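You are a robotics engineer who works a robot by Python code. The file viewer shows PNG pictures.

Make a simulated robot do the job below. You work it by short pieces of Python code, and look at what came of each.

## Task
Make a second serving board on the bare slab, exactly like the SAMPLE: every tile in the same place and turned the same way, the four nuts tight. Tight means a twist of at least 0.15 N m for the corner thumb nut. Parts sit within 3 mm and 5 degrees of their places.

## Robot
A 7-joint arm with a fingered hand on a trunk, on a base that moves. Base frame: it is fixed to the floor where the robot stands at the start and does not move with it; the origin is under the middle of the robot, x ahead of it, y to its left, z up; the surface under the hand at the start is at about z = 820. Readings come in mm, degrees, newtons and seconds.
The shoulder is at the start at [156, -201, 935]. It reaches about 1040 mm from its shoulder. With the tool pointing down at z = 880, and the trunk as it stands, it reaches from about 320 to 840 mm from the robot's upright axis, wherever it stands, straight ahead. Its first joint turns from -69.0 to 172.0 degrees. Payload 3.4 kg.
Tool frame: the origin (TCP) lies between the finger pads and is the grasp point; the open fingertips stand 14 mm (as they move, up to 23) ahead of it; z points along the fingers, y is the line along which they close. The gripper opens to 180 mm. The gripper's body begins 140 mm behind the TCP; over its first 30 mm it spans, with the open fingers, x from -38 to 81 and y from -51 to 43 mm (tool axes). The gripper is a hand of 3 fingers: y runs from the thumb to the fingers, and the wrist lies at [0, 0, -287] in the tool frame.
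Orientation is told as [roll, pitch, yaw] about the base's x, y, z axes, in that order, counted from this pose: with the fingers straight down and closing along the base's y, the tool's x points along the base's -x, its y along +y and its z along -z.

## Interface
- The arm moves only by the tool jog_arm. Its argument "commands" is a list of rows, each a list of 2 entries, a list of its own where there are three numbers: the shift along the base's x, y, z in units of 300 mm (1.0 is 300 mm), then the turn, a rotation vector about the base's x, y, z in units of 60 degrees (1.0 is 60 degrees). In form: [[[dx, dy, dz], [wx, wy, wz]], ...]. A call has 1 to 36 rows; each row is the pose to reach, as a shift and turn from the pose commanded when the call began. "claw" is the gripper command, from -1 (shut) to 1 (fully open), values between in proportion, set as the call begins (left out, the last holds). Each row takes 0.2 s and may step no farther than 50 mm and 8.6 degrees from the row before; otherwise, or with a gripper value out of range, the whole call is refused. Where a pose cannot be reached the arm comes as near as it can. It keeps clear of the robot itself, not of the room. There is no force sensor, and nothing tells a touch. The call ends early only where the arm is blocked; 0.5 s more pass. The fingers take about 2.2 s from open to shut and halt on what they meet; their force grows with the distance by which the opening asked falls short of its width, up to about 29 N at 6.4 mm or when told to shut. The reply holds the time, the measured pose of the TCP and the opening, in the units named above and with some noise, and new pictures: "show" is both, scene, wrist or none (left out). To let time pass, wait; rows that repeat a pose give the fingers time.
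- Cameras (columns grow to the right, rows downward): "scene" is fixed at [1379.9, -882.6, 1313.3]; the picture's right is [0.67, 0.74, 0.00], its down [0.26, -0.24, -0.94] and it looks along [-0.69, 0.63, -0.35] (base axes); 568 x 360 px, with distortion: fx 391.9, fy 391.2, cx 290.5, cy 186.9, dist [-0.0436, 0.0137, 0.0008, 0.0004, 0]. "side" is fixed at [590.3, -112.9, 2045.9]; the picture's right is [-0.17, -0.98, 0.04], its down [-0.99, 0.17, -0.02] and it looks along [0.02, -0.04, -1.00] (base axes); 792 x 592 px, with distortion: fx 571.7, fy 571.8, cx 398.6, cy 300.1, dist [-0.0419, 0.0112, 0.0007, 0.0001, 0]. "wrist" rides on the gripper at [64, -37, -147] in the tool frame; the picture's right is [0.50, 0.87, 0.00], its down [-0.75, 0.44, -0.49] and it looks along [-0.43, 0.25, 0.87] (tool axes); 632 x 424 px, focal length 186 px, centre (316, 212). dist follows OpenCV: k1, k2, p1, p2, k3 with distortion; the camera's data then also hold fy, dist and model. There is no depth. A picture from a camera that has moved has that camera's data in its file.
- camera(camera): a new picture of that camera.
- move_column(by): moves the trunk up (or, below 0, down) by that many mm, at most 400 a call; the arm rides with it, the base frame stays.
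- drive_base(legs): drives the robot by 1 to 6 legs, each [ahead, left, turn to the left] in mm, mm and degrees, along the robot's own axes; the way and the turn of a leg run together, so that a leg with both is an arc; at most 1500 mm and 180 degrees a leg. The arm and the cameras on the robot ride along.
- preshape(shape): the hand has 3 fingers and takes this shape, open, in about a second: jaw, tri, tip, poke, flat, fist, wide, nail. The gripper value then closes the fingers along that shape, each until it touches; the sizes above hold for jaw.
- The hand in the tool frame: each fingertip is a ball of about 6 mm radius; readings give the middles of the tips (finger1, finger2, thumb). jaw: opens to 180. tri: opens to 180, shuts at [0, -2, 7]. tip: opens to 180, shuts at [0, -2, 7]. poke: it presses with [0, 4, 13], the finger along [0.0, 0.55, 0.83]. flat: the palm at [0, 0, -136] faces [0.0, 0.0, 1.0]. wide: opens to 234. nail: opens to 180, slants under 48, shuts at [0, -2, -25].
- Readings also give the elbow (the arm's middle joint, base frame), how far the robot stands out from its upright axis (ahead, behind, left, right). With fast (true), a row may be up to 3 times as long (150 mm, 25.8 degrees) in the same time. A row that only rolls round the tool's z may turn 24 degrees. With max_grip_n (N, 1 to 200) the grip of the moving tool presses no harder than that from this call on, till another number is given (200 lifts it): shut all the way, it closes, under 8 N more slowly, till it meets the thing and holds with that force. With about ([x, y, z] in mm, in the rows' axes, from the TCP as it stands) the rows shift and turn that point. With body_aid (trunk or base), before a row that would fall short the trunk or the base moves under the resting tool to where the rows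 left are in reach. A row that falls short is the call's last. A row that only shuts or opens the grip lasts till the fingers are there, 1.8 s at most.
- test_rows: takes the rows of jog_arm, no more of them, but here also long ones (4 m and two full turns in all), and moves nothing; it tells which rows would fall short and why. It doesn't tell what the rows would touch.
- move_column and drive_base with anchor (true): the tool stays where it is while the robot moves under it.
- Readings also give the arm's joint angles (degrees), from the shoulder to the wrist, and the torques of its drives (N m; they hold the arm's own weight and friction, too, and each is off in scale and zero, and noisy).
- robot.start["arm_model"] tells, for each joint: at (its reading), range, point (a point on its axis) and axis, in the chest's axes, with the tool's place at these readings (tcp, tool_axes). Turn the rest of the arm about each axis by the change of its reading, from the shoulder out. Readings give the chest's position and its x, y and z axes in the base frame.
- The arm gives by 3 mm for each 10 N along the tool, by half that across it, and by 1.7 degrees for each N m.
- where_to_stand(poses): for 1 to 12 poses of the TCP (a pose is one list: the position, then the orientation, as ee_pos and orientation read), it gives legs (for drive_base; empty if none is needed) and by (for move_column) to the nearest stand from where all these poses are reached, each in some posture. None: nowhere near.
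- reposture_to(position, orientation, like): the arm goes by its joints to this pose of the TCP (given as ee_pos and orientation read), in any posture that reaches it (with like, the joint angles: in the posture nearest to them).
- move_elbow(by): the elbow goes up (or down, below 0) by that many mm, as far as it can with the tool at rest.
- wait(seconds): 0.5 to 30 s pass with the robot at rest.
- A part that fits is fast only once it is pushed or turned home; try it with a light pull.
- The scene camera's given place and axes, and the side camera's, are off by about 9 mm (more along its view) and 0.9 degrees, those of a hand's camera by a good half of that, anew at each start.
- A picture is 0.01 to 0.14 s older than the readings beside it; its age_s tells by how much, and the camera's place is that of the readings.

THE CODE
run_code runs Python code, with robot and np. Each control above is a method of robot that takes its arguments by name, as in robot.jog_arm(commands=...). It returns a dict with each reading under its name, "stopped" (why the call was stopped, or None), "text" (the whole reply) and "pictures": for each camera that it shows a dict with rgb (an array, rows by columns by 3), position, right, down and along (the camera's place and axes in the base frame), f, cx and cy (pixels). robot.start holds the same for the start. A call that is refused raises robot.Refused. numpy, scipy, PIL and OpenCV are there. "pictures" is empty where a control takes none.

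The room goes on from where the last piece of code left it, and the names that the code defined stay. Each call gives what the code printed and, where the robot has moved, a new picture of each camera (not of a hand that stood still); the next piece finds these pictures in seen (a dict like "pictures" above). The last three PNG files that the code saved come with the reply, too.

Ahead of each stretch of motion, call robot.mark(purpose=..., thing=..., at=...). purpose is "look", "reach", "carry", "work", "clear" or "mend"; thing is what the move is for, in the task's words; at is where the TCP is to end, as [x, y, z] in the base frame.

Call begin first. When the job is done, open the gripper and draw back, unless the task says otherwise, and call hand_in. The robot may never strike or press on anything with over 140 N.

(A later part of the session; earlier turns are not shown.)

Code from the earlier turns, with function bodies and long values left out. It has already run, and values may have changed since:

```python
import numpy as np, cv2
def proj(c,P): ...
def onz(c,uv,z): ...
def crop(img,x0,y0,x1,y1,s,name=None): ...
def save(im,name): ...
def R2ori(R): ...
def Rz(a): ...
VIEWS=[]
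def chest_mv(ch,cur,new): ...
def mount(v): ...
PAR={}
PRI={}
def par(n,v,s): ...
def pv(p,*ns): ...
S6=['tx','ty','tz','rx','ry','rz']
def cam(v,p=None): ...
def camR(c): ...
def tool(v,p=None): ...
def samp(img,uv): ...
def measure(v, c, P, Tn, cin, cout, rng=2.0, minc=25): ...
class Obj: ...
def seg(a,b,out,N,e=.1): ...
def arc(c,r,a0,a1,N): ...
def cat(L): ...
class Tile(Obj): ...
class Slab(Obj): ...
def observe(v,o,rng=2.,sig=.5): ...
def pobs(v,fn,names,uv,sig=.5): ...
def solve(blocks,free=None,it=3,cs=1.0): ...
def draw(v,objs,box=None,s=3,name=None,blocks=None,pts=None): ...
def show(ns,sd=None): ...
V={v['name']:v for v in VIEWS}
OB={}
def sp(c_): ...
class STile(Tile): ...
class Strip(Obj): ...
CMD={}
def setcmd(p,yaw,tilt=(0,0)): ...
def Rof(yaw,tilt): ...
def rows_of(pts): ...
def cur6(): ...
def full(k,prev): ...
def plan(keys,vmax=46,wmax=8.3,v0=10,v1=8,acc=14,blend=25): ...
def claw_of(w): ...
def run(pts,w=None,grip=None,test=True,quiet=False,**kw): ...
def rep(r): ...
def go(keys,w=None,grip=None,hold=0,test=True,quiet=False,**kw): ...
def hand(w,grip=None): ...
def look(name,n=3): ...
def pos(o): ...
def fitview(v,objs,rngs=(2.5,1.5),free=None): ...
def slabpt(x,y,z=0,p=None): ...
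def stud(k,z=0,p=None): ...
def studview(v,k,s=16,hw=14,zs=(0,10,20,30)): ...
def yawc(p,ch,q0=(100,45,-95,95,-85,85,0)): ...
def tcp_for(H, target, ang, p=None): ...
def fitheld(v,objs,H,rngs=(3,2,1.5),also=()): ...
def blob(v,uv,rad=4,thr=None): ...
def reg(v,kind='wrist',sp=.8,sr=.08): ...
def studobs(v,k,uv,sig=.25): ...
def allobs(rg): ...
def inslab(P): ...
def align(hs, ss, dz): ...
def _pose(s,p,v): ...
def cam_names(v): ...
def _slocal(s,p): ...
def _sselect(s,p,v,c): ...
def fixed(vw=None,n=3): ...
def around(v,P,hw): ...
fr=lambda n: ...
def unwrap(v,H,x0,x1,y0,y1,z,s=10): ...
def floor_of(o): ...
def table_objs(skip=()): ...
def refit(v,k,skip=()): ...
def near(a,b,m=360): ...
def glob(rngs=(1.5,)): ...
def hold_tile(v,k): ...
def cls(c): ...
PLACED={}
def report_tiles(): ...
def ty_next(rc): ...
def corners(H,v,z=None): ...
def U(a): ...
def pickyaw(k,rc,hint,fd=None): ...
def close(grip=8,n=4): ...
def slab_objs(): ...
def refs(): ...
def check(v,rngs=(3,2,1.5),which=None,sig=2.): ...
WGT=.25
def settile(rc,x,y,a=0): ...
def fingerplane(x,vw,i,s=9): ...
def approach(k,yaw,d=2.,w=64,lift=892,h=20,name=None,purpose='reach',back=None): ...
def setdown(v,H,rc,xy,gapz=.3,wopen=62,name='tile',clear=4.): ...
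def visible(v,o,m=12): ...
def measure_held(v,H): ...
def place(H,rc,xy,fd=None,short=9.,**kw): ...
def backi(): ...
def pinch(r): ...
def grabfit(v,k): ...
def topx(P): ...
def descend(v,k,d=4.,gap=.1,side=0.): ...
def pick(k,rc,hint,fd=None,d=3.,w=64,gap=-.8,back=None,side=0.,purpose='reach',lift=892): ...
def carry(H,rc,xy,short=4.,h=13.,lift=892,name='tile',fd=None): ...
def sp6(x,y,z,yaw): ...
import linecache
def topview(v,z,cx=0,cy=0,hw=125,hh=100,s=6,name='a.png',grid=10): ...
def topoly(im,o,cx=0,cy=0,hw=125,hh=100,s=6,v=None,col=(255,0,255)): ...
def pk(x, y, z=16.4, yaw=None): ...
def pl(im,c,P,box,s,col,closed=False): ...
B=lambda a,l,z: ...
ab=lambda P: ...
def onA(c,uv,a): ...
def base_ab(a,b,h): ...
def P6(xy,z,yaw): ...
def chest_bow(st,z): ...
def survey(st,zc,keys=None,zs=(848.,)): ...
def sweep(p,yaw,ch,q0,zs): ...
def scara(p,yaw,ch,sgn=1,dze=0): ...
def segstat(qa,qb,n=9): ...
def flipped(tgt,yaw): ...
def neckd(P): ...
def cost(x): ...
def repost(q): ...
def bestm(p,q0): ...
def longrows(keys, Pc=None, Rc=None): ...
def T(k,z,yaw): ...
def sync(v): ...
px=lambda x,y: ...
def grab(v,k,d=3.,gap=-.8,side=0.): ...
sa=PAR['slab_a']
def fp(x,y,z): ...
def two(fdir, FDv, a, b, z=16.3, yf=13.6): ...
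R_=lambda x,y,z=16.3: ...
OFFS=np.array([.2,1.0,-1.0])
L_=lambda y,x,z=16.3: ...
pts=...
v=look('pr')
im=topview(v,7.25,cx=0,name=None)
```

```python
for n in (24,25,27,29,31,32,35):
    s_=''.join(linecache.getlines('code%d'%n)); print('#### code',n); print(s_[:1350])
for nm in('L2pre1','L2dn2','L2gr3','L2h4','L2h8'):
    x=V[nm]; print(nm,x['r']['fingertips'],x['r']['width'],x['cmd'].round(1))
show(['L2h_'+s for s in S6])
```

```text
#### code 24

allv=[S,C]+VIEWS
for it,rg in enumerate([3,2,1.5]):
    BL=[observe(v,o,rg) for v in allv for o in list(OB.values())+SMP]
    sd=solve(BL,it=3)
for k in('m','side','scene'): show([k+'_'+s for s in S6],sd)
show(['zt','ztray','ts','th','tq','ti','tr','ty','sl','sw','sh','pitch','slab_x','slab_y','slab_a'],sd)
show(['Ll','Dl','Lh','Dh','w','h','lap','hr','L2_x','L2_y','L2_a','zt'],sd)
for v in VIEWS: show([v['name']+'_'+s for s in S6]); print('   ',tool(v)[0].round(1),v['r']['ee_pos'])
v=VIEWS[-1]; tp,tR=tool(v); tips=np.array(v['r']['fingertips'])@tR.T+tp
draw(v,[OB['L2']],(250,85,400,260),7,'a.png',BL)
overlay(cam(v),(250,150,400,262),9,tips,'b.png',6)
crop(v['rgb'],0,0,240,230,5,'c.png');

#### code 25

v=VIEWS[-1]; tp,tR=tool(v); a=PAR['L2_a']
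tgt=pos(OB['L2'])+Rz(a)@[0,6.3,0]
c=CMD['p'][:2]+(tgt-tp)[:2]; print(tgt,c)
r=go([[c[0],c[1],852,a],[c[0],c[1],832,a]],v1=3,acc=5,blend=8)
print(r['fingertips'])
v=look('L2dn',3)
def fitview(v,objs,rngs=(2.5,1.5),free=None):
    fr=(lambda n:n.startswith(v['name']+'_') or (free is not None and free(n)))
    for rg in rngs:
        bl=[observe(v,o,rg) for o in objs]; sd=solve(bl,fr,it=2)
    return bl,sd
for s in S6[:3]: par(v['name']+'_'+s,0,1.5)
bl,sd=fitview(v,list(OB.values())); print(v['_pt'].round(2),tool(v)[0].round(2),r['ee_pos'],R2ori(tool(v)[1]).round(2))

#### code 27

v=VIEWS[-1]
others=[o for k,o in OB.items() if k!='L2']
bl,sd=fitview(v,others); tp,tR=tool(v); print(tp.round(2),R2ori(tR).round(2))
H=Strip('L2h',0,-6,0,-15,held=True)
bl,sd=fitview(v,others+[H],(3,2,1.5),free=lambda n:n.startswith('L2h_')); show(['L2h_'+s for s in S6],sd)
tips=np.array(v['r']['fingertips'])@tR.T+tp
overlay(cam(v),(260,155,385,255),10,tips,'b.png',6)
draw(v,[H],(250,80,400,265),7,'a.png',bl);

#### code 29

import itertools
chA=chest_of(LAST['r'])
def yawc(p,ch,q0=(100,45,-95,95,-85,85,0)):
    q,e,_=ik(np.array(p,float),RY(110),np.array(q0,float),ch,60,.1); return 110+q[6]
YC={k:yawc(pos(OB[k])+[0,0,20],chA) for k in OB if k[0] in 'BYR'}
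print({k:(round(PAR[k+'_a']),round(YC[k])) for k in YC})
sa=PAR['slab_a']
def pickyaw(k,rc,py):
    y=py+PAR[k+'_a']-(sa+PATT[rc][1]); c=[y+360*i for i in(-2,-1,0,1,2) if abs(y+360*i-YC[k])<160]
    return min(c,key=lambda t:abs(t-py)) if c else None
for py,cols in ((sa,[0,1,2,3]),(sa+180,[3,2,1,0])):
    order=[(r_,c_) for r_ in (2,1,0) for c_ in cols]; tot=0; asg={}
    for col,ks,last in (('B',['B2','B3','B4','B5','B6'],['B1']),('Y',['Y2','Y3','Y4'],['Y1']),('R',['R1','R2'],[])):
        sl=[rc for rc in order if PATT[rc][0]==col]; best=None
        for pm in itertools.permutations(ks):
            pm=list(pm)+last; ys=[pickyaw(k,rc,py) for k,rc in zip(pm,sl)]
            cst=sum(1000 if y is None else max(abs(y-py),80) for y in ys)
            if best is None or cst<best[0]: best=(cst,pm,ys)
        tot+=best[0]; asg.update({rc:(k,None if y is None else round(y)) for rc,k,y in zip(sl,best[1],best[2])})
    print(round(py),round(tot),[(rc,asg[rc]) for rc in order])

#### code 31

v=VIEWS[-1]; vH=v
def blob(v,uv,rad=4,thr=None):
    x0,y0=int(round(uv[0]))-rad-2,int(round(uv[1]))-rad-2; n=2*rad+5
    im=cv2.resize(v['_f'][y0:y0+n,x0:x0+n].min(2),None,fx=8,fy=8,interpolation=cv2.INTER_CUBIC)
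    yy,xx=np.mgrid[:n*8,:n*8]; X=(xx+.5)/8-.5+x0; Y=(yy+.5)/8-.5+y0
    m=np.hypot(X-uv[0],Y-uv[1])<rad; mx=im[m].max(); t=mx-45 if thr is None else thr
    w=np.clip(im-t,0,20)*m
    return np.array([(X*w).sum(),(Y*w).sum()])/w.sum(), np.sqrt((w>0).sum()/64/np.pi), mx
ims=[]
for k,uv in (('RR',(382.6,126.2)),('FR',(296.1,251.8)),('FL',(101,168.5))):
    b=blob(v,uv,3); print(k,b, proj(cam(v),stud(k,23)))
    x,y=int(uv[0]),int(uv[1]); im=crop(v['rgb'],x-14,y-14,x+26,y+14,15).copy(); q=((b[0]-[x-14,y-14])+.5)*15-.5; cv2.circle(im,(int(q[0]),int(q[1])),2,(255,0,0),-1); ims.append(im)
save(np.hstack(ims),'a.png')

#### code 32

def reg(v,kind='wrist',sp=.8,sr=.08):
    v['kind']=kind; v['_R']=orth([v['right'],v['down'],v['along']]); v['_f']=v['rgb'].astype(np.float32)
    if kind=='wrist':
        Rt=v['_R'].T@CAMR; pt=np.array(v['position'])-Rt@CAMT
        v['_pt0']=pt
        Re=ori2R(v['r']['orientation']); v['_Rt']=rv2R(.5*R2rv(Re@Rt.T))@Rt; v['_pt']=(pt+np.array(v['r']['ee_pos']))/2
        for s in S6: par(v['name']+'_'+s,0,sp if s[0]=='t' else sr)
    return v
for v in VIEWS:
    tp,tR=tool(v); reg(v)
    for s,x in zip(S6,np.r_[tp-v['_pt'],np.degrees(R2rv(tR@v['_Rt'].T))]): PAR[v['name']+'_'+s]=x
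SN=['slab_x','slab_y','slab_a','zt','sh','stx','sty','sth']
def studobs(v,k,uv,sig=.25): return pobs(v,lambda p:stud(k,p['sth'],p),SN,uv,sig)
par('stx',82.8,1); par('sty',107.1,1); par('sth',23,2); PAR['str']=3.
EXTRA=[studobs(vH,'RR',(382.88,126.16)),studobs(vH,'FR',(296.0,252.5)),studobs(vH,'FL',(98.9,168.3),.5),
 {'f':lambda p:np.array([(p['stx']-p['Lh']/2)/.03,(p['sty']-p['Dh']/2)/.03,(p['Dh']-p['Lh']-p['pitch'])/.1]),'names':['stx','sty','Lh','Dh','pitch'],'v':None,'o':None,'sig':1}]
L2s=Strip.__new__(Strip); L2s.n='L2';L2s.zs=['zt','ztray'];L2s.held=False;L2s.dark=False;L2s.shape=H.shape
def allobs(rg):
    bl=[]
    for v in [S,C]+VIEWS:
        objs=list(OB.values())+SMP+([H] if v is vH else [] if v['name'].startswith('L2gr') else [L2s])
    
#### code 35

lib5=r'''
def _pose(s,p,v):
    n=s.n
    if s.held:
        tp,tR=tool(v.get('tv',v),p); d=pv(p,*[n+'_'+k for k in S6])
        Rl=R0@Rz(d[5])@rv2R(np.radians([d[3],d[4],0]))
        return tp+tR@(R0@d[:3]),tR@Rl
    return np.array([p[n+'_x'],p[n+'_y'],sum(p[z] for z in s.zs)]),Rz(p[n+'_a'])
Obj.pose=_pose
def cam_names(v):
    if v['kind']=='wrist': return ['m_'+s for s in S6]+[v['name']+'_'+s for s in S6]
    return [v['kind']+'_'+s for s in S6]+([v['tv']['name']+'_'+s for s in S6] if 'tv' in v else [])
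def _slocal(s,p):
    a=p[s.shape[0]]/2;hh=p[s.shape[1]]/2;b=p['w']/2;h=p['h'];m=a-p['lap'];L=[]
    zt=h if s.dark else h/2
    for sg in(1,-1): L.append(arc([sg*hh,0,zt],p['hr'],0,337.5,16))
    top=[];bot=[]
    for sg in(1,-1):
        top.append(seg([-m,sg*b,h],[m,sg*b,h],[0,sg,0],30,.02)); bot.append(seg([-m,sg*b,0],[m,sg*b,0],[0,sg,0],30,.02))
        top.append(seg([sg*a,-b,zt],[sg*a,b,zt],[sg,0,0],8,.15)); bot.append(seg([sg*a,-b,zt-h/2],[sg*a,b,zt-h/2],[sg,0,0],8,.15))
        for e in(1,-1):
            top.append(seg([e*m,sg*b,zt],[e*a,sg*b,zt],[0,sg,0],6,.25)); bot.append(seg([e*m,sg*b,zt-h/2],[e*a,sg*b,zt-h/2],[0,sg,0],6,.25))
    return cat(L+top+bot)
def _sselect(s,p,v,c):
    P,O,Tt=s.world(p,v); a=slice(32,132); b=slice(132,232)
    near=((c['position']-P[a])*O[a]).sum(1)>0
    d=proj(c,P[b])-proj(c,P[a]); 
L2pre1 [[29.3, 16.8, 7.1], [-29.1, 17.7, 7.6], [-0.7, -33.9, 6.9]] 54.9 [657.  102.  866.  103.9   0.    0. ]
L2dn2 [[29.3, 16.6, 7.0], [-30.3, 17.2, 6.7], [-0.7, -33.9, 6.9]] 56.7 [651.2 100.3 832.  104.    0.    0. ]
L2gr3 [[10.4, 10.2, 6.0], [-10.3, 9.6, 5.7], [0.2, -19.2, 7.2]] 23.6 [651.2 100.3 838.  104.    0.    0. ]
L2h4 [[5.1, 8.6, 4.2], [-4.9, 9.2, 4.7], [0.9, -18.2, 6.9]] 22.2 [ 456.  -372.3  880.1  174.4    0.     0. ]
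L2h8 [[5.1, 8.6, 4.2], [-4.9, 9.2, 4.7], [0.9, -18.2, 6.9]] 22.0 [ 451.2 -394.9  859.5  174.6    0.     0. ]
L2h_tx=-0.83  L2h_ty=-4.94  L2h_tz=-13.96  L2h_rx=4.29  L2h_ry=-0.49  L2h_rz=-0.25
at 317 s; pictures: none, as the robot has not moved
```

```python
def approach_strip(k,yaw,w=56,lift=888,h=20,back=None,ty=5.5,gh=15.):
    o=OB[k]; c=pos(o)+U(yaw+90)*ty; z=floor_of(o)+gh+h; p=CMD['p'].copy()
    robot.mark(purpose='reach',thing='dark strip' if k[0]=='D' else 'light strip',at=[float(c[0]),float(c[1]),float(z-h)])
    keys=[]
    if back is not None: p=p+back; keys=[list(p+[0,0,3])]
    pts=plan(keys+[[p[0],p[1],lift],[c[0],c[1],lift,yaw,0,0],[c[0],c[1],z,yaw]],v0=7,acc=12,v1=5,blend=30)
    run(pts[:2],quiet=True,test=False) if back is not None else None
    run(pts[2:] if back is not None else pts,w=w)
    return look(k+'pre')
def refit_strip(v,k):
    o=OB[k]
    for s,sg in(('x',2.),('y',2.),('a',1.)): PRI[o.n+'_'+s]=(PAR[o.n+'_'+s],sg)
    old=pv(PAR,o.n+'_x',o.n+'_y',o.n+'_a')
    bl,sd=fitview(v,table_objs()+list(PLACED.values()),(3,2.5,1.5),free=lambda n:n.startswith(o.n+'_'))
    tp,tR=tool(v); print('tool-cmd',(tp-v['cmd'][:3]).round(2),'moved',(pv(PAR,o.n+'_x',o.n+'_y',o.n+'_a')-old).round(2),'sd z %.2f'%sd[v['name']+'_tz'],'n',sum(b['ok'].sum() for b in bl if b and b['o'] is o))
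    return bl
v=approach_strip('L1',near(PAR['L1_a'],0,180),back=Rz(sa)@[6,0,0]); bl=refit_strip(v,'L1')
draw(v,table_objs(),(180,30,480,330),4,'a.png',bl);
```

```text
t 321.7 cmd [956.  -94.9 855.    1.2   0.    0. ] err [ 0.5  1.7 -0.8] [-0.09 -0.5  -0.2 ] w 55.7 q [ -47   99 -118   76   83   83   12] tau [-9.54, 15.15, -8.24, 0.12, 0.88, 0.11, -0.27]
tool-cmd [ 0.03 -0.02 -0.98] moved [ 0.3  -0.22 -0.05] sd z 0.21 n 75
at 322 s; pictures: scene, wrist, side, a.png
```

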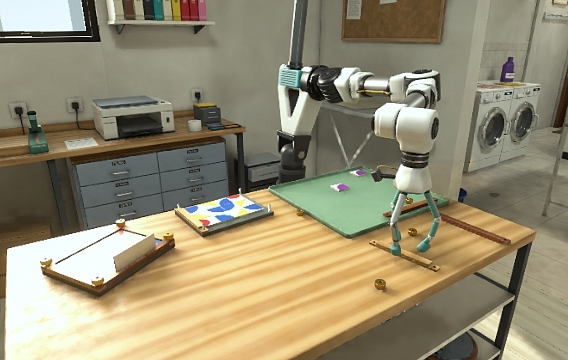

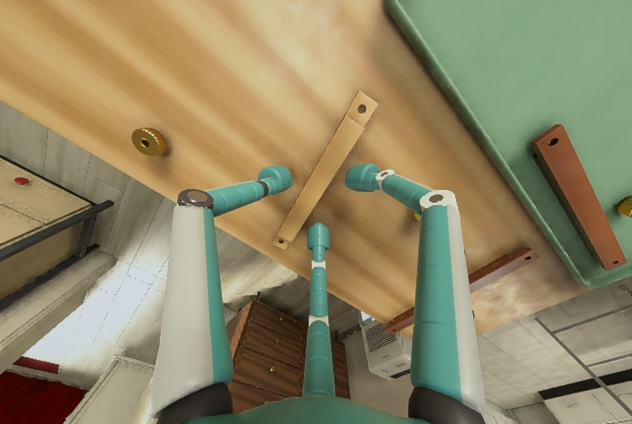

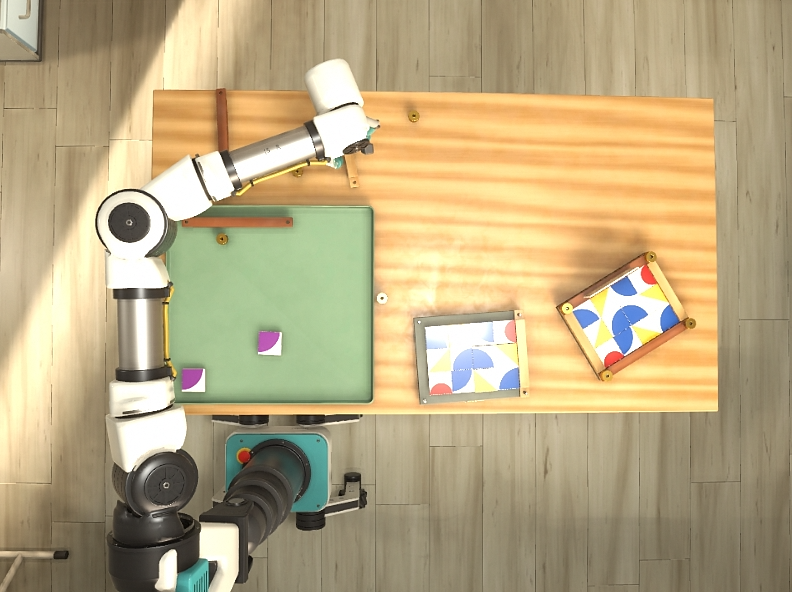

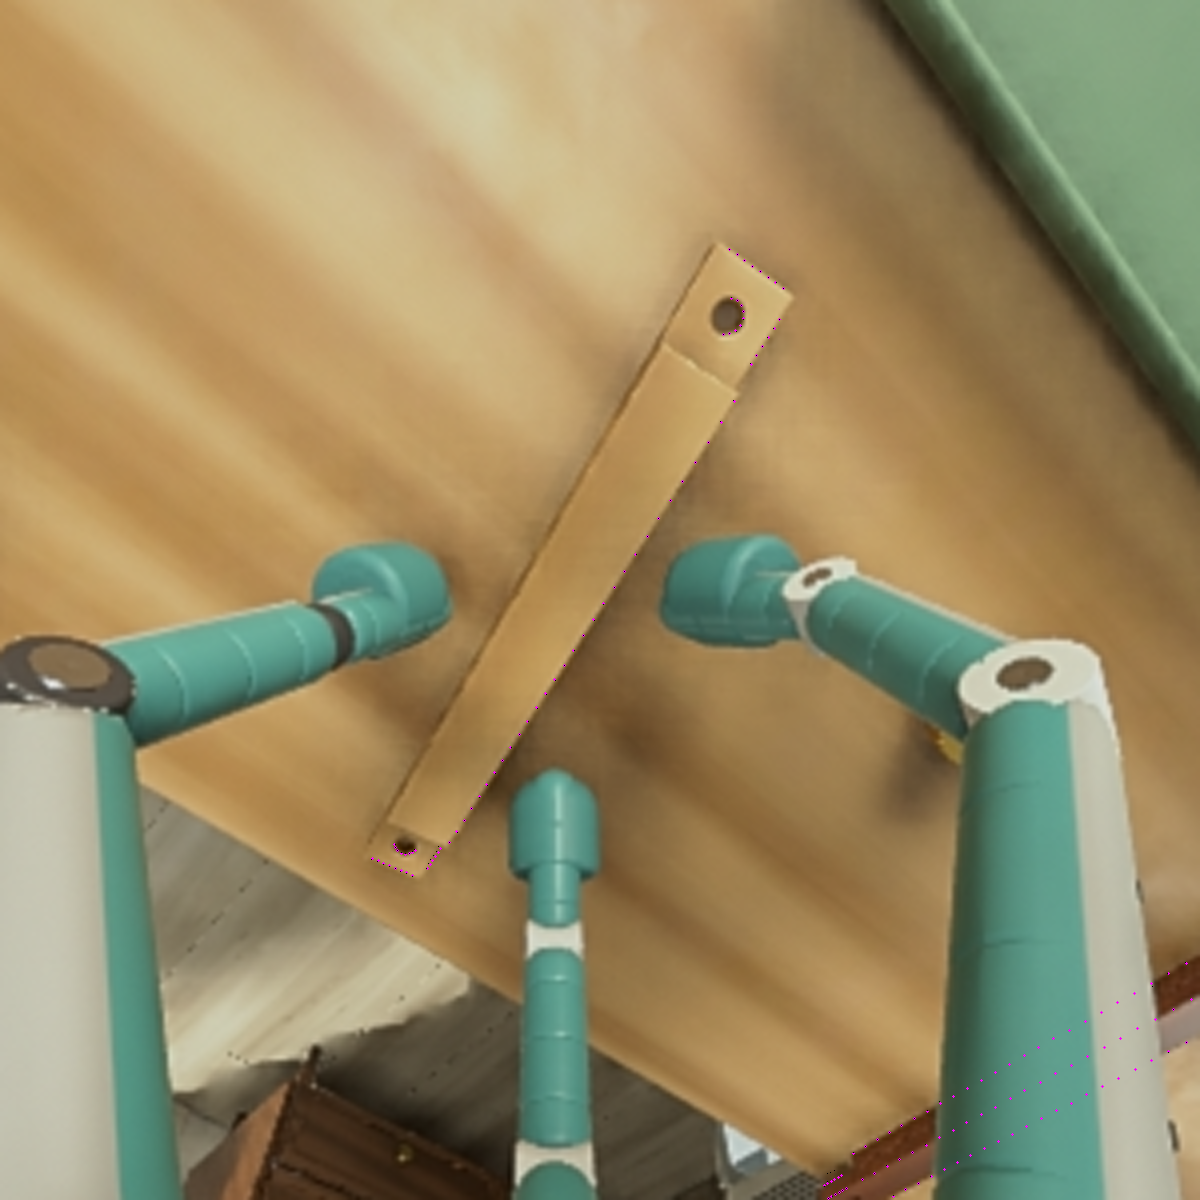

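```python
def grab_strip(v,k,ty=5.5,gh=14.8,w=18,grip=12):
    o=OB[k]; tp,tR=tool(v); ya=near(R2ori(tR)[2],CMD['yaw']); yaw=near(PAR[o.n+'_a'],ya,180)
    tg=pos(o)+U(yaw+90)*ty+[0,0,gh]; c=tg-(tp-CMD['p'])*WGT; yw=yaw-(ya-CMD['yaw'])*.7
    z0=CMD['p'][2]; dz=z0-c[2]
    run([np.r_[c[0],c[1],z0-dz*f,yw,0,0] for f in (.15,.45,.72,.9,1)])
    r=run([cur6()]*5,w,grip,test=False); print(r['fingertips'])
    v=look(k+'gr',2); fitview(v,table_objs([k])); tp,tR=tool(v); print('grip height %.2f'%(tp[2]-floor_of(o)))
    ya=near(R2ori(tR)[2],CMD['yaw']); d=(pos(o)-tp)@Rz(ya); a=(PAR[o.n+'_a']-ya+90)%180-90
    H=Strip(k+'h',d[0],d[1],a,d[2],held=True,sig=3)
    bl,sd=fitheld(v,table_objs([k]),H,(3,2,1.5)); show([H.n+'_'+s for s in S6],sd)
    draw(v,[H],(240,50,420,280),5,'g.png',bl); H.k=k; H.o=OB.pop(k); return H
print(WGT)
H=grab_strip(v,'L1')
```

```text
0.25
t 323.1 cmd [956.3 -95.1 835.    1.2   0.    0. ] err [ 1.4 -0.2  1. ] [-0.09 -0.4  -0.22] w 55.7 q [ -46   98 -116   75   83   80   12] tau [-8.23, 15.57, -7.68, -0.38, 0.72, -0.02, -0.18]
t 325.0 cmd [956.3 -95.1 835.    1.2   0.    0. ] err [ 1.6 -0.1  1. ] [-0.09 -0.4  -0.22] w 21.1 q [ -46   98 -116   75   83   80   12] tau [-8.97, 15.7, -7.93, 0.13, 0.8, 0.03, -0.25]
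[[6.1, 8.1, 6.0], [-5.0, 8.7, 3.3], [-0.7, -19.0, 6.5]]
grip height 15.56
L1h_tx=-0.87(0.27)  L1h_ty=-5.26(0.29)  L1h_tz=-15.70(0.87)  L1h_rx=0.92(1.42)  L1h_ry=-0.66(0.78)  L1h_rz=-0.41(0.21)
at 325 s; pictures: scene, wrist, side, g.png
```

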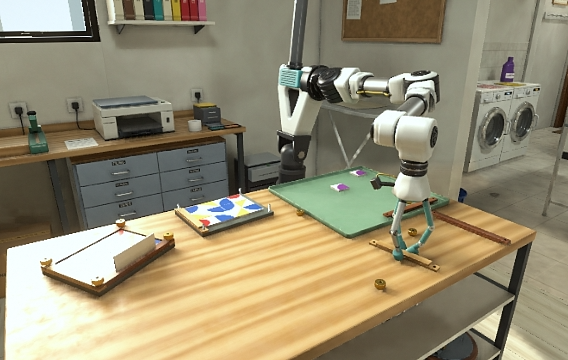

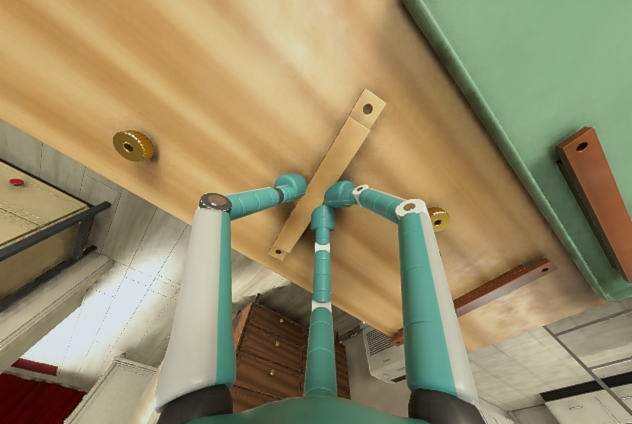

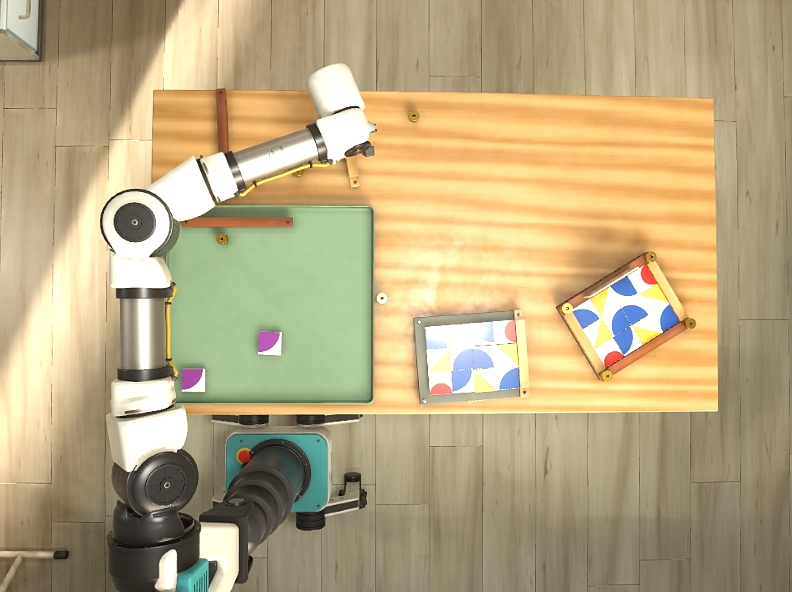

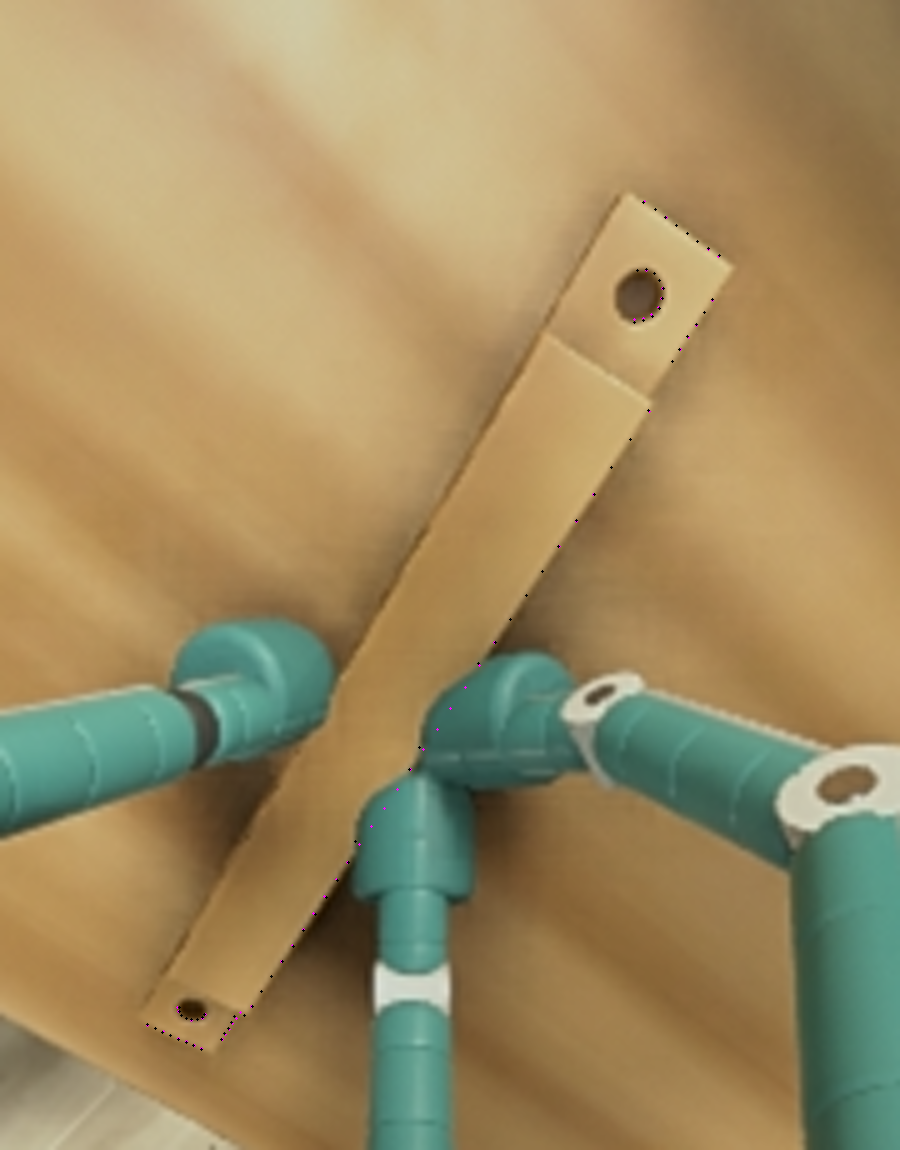

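```python
robot.mark(purpose='mend',thing='light strip',at=[float(x) for x in CMD['p']-[0,0,1.9]])
s=cur6(); lo=s-[0,0,1.9,0,0,0]
r=run([s,s,lo],36,12,test=False); print(r['fingertips'])
r=run([lo]*4,0,12,test=False); print(r['fingertips'])
v=look('L1gr',2); fitview(v,table_objs()); tp,tR=tool(v); print('grip height %.2f'%(tp[2]-820))
PAR['L1h_tz']=820-tp[2]; PRI['L1h_tz']=(PAR['L1h_tz'],.7)
bl,sd=fitheld(v,table_objs(),H,(3,2,1.5)); show([H.n+'_'+s for s in S6],sd)
draw(v,[H],(240,50,420,280),5,'g.png',bl);
```

```text
t 326.6 cmd [956.3 -95.1 833.1   1.2   0.    0. ] err [ 1.4 -0.2  2.7] [-0.09 -0.4  -0.22] w 36.5 q [ -46   98 -116   75   83   80   12] tau [-7.95, 15.06, -7.24, -0.42, 0.65, 0.0, -0.21]
[[21.8, 12.1, 8.2], [-20.6, 11.7, 8.0], [0.0, -24.4, 6.3]]
t 328.4 cmd [956.3 -95.1 833.1   1.2   0.    0. ] err [-0.9 -0.3  0.9] [-0.09 -0.4  -0.22] w 24.2 q [ -46   98 -116   75   83   80   12] tau [-8.21, 16.24, -7.95, 0.1, 0.73, -0.11, -0.22]
[[4.0, 6.3, 5.1], [-4.8, 7.7, 4.2], [-0.3, -21.0, 5.8]]
grip height 13.54
L1h_tx=0.15(0.17)  L1h_ty=-7.26(0.22)  L1h_tz=-13.81(0.58)  L1h_rx=-0.94(1.41)  L1h_ry=-0.15(0.52)  L1h_rz=-0.09(0.15)
at 328 s; pictures: scene, wrist, side, g.png
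```

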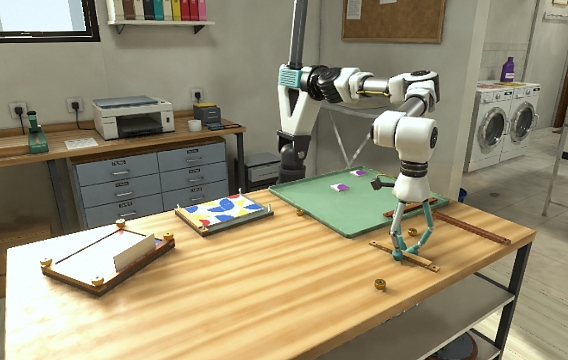

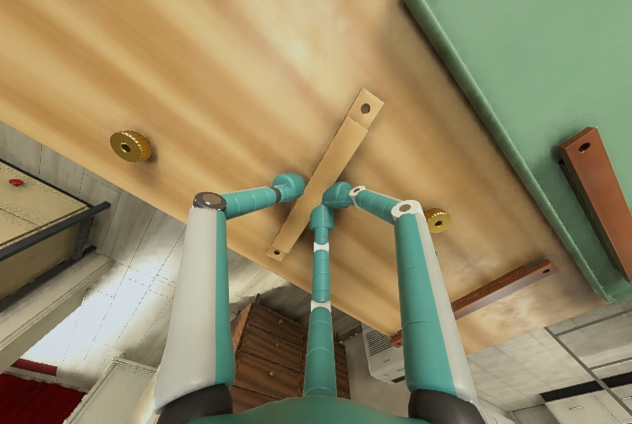

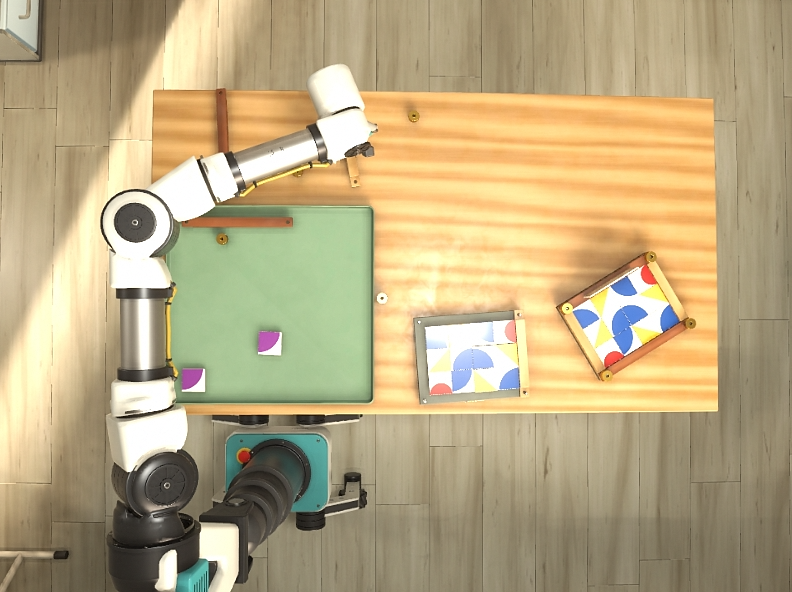

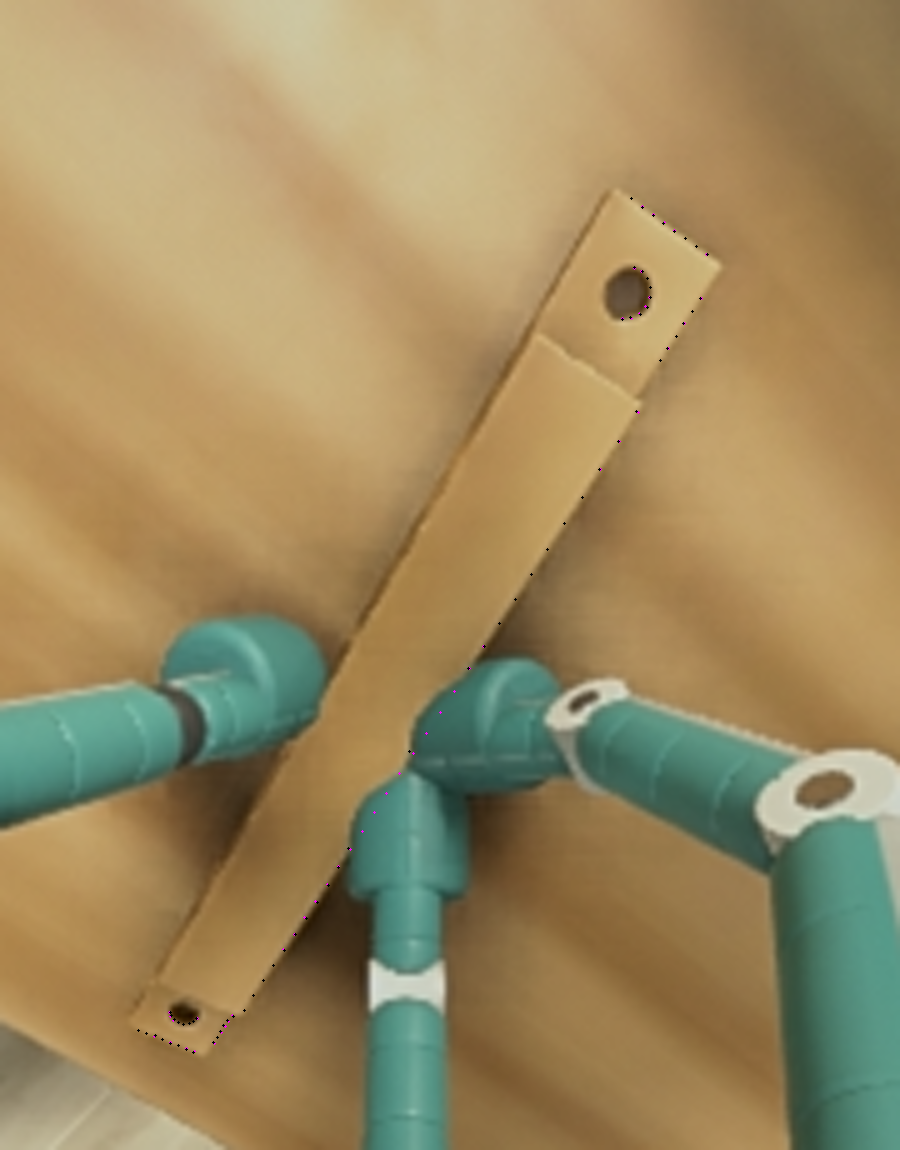

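```python
def carry_strip(H,xy,ang,side,yawhint,lift=890,hb=31.):
    tp,yaw=tcp_for(H,slabpt(*xy,0),sa+ang); yaw=near(yaw,yawhint,180)
    d=pv(PAR,*[H.n+'_'+k for k in S6]); tp=slabpt(*xy,0)-Rz(yaw)@d[:3]
    robot.mark(purpose='carry',thing='dark strip' if H.dark else 'light strip',at=[float(x) for x in tp])
    c=tp+Rz(sa)@[side[0],side[1],hb]-OFFS; p=CMD['p'].copy(); s=cur6()[3:]
    r=run([np.r_[p+[0,0,dz],s] for dz in (2,7,15)],test=False,quiet=True); print('after lift',r['fingertips'],r['width']); assert r['width']>17
    r=run(plan([[p[0],p[1],lift],[c[0],c[1],lift,yaw],[c[0],c[1],c[2],yaw]],v0=9,acc=9,v1=4,blend=30,vmax=44)); print(r['fingertips'])
    return look(H.n,4)
def fit_strip(v,H,extra=(),rngs=(4,3,2,1.5)):
    for s,sg in zip(S6,[2,2,1.2,4,2.5,2]): PRI[H.n+'_'+s]=(PAR[H.n+'_'+s],sg)
    fr=lambda n:n.startswith((H.n+'_',v['name']+'_'))
    for rg in rngs:
        bl=[observe(v,o,rg) for o in refs2()+[H]]+[observe(x,H,min(rg,2)) for x in extra]; sd=solve(bl,fr,it=2)
    show([H.n+'_'+s for s in S6],sd); tp,tR=tool(v); print('tool-cmd',(tp-v['cmd'][:3]).round(2))
    print('holes (bottom)',inslab(H.holes(PAR,v,0 if not H.dark else PAR['h']/2)).round(2).tolist()); return bl
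def refs2(): return refs()+[o for k,o in OB.items() if k in('Ll','Dr','Df')]
OFFS=np.array([0.,.5,-.8])
v=carry_strip(H,(0,106.84),0,(0,18),-5); xs=fixed(v)
bl=fit_strip(v,H,xs)
draw(v,[H]+slab_objs(),(200,20,460,290),5,'a.png',bl)
save(np.hstack([studview(v,k,20,14,(PAR['sth'],)) for k in ('FL','RL')]),'b.png')
```

```text
after lift [[4.5, 7.5, 5.8], [-4.8, 7.7, 4.2], [0.7, -20.5, 6.3]] 23.7
t 334.2 cmd [ 475.3 -153.6  878.8   -5.4    0.     0. ] err [-0.2 -1.1  0. ] [-0.03 -0.3  -0.06] w 23.9 q [ -50   74 -130  129   92  102  -56] tau [-18.31, 8.5, -7.89, 2.71, 0.77, -0.05, -0.25]
[[4.0, 5.6, 5.2], [-5.2, 6.0, 4.0], [-0.6, -21.2, 5.8]]
L1h_tx=0.28(0.12)  L1h_ty=-7.86(0.19)  L1h_tz=-13.31(0.30)  L1h_rx=0.14(1.30)  L1h_ry=0.31(0.28)  L1h_rz=-0.10(0.10)
tool-cmd [-0.38 -0.52 -1.23]
holes (bottom) [[82.59, 123.17, 31.09], [-82.74, 123.21, 31.06]]
at 334 s; pictures: scene, wrist, side, a.png, b.png
```

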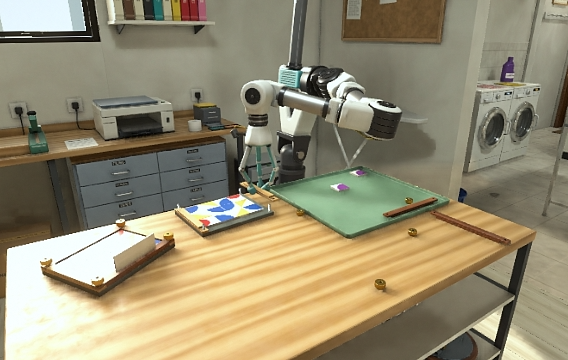

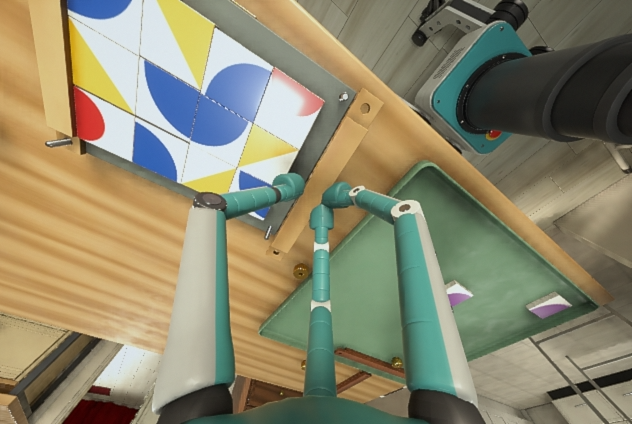

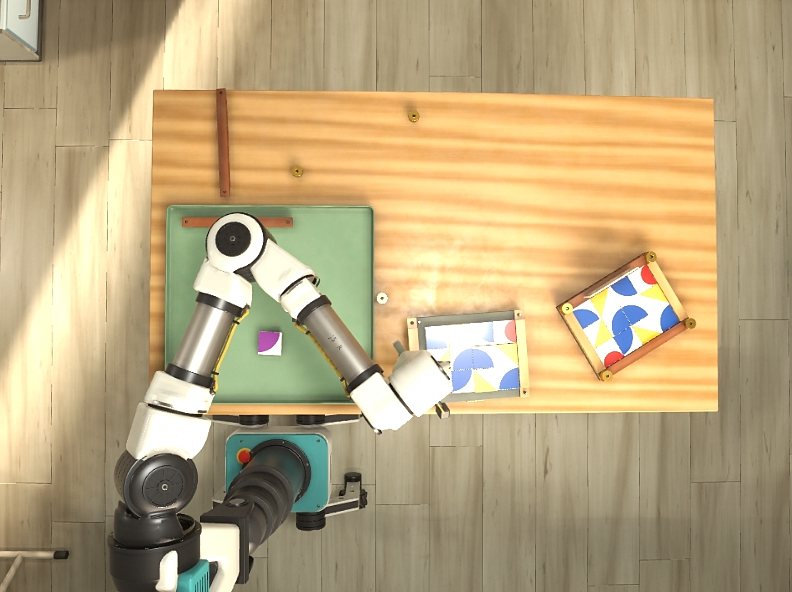

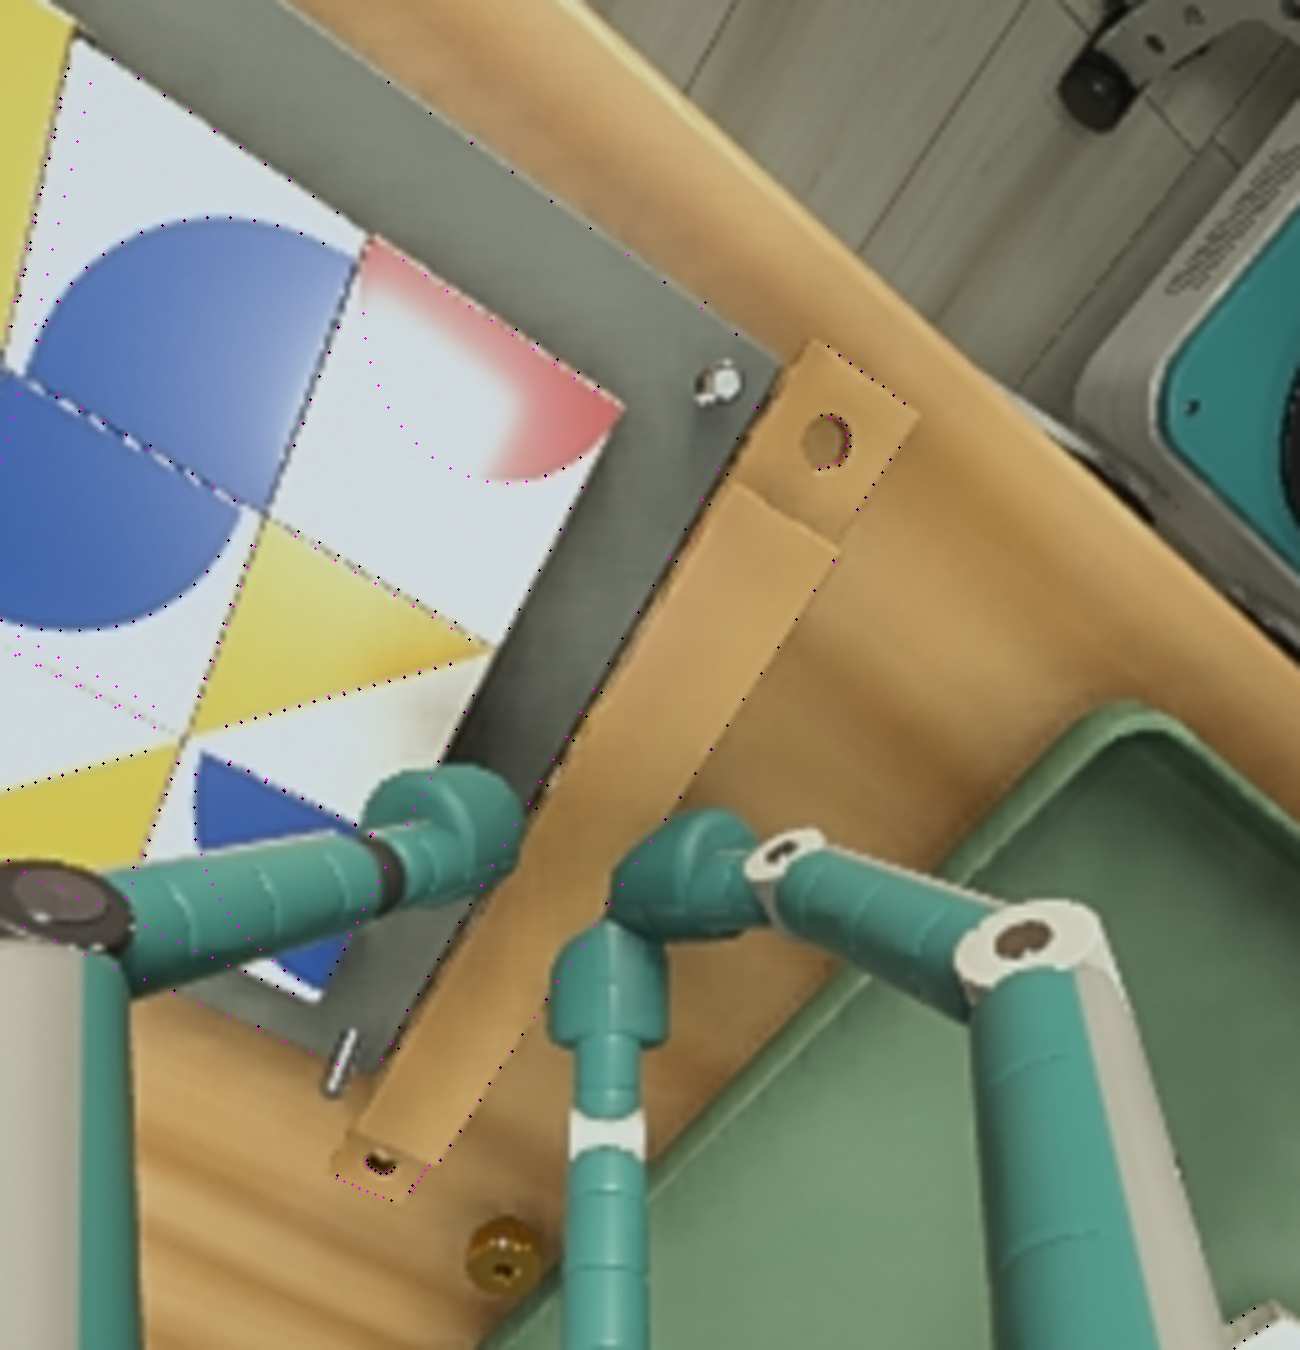

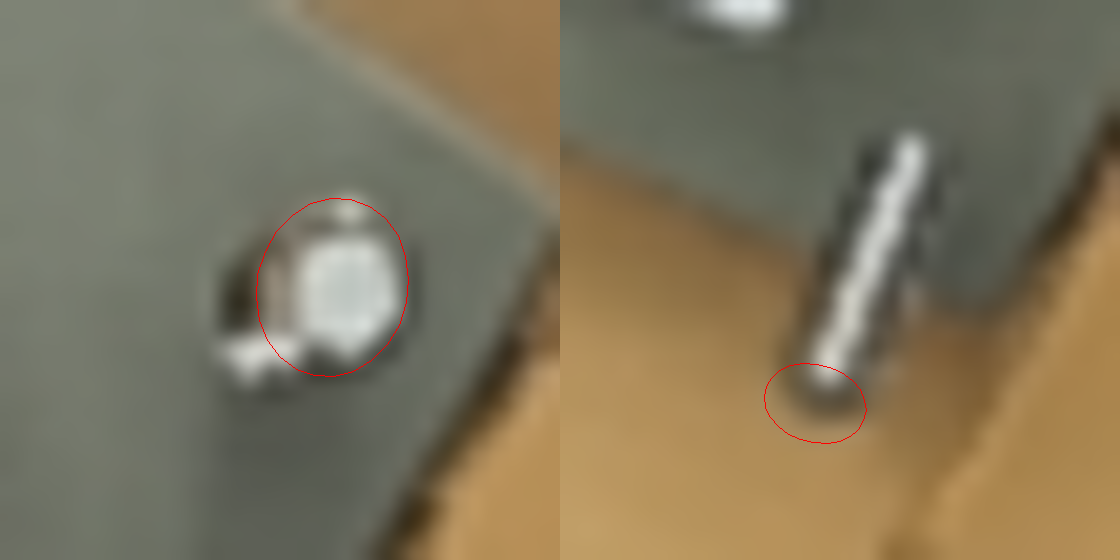

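```python
c=cam(v); zt_=slabpt(0,0,PAR['sth'])[2]
def svpx(v,k,x,y,s=20,hw=14):
    u=proj(cam(v),stud(k,13)); return np.array([int(u[0])-hw+(x+.5)/s-.5,int(u[1])-hw+(y+.5)/s-.5])
uFL=svpx(v,'FL',348,293); b=blob(v,uFL,3); print(uFL,b)
sFL=inslab(onz(c,b[0],zt_)); print('FL',sFL.round(2),inslab(onz(c,uFL,zt_)).round(2))
for xy,z in(((272,390),22.9),((273,385),22.4),((347,150),0.),((311,268),11.)):
    print('RL',z,inslab(onz(c,svpx(v,'RL',*xy),slabpt(0,0,z)[2])).round(2))
ims=[]
for x in VIEWS[-14:]:
    if np.linalg.norm(inslab(x['_pt'])[:2])<200:
        im=np.vstack([studview(x,k,9,16,(0,PAR['sth'],)) for k in ('FL','RL')]); cv2.putText(im,x['name'],(4,14),0,.5,(255,255,255),1); ims.append(im)
save(np.hstack(ims[-6:]),'b.png')
```

```text
[344.925  96.175] (array([344.80120099,  96.12935623]), np.float64(2.4622771195393276), np.float32(214.38562))
FL [-82.82 107.38  22.91] [-82.84 107.48  22.91]
RL 22.9 [ 81.22 107.35  22.9 ]
RL 22.4 [ 81.27 107.3   22.4 ]
RL 0.0 [ 80.38 106.22   0.  ]
RL 11.0 [ 81.38 106.91  11.  ]
at 334 s; pictures: b.png
```

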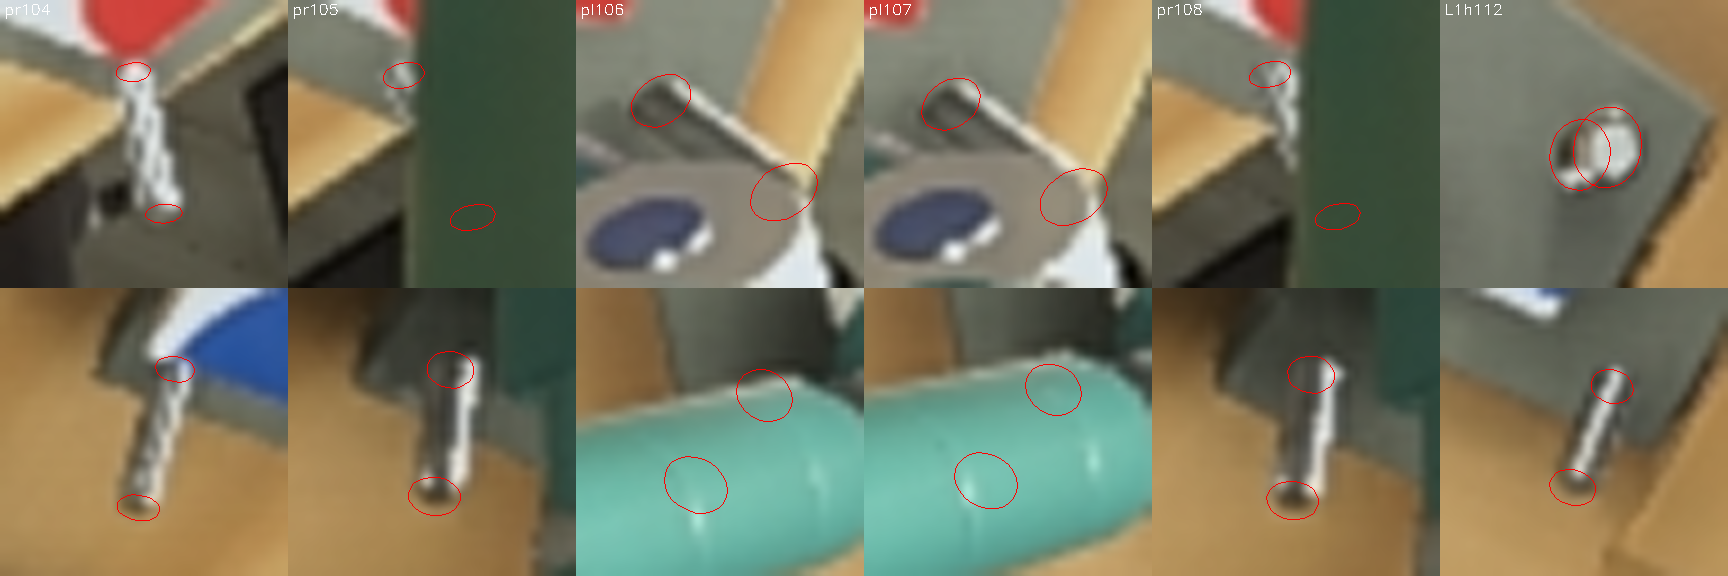

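```python
SS=np.array([[82.5,107.3,22.9],[-82.82,107.4,22.9]])
hs=inslab(H.holes(PAR,v,0)); k=align(hs,SS,25.3); k0=list(k); k0[2]+=4
r=go([k0,k],v0=5,acc=4,v1=2.5,blend=6)
v2=look('L1h',4); bl,sd=fitview(v2,refs2(),(2,1.5)); print('tool-cmd',(tool(v2)[0]-CMD['p']).round(2))
print('holes by the old grip',inslab(H.holes(PAR,v2,0)).round(2).tolist())
def holeview(v,H,s=20,hw=14,z=None):
    ims=[]
    for i in(1,0):
        P=H.holes(PAR,v,z)[i]; u=proj(cam(v),P); box=[int(u[0])-hw,int(u[1])-hw,int(u[0])+hw,int(u[1])+hw]
        im=crop(v['rgb'],*box,s).copy(); pl(im,cam(v),arc(P,PAR['hr'],0,360,25)[0],box,s,(255,0,0),True)
        for k in('FL','RL','FR','RR'): pl(im,cam(v),arc(stud(k,PAR['sth']),2.05,0,360,25)[0],box,s,(0,0,255),True)
        ims.append(im)
    return np.hstack(ims)
save(holeview(v2,H),'b.png')
```

```text
shift (slab axes) [ -0.08 -15.84  -5.77] turn -0.02
t 335.4 cmd [ 473.7 -169.3  873.    -5.5    0.     0. ] err [-0.1  0.   0.1] [-0.03 -0.3  -0.04] w 23.9 q [ -51   72 -129  126   94  102  -55] tau [-19.27, 8.55, -8.11, 3.0, 0.87, -0.05, -0.18]
tool-cmd [-0.15 -0.07 -0.92]
holes by the old grip [[82.69, 107.83, 25.6], [-82.64, 107.83, 25.61]]
at 335 s; pictures: scene, wrist, side, b.png
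```

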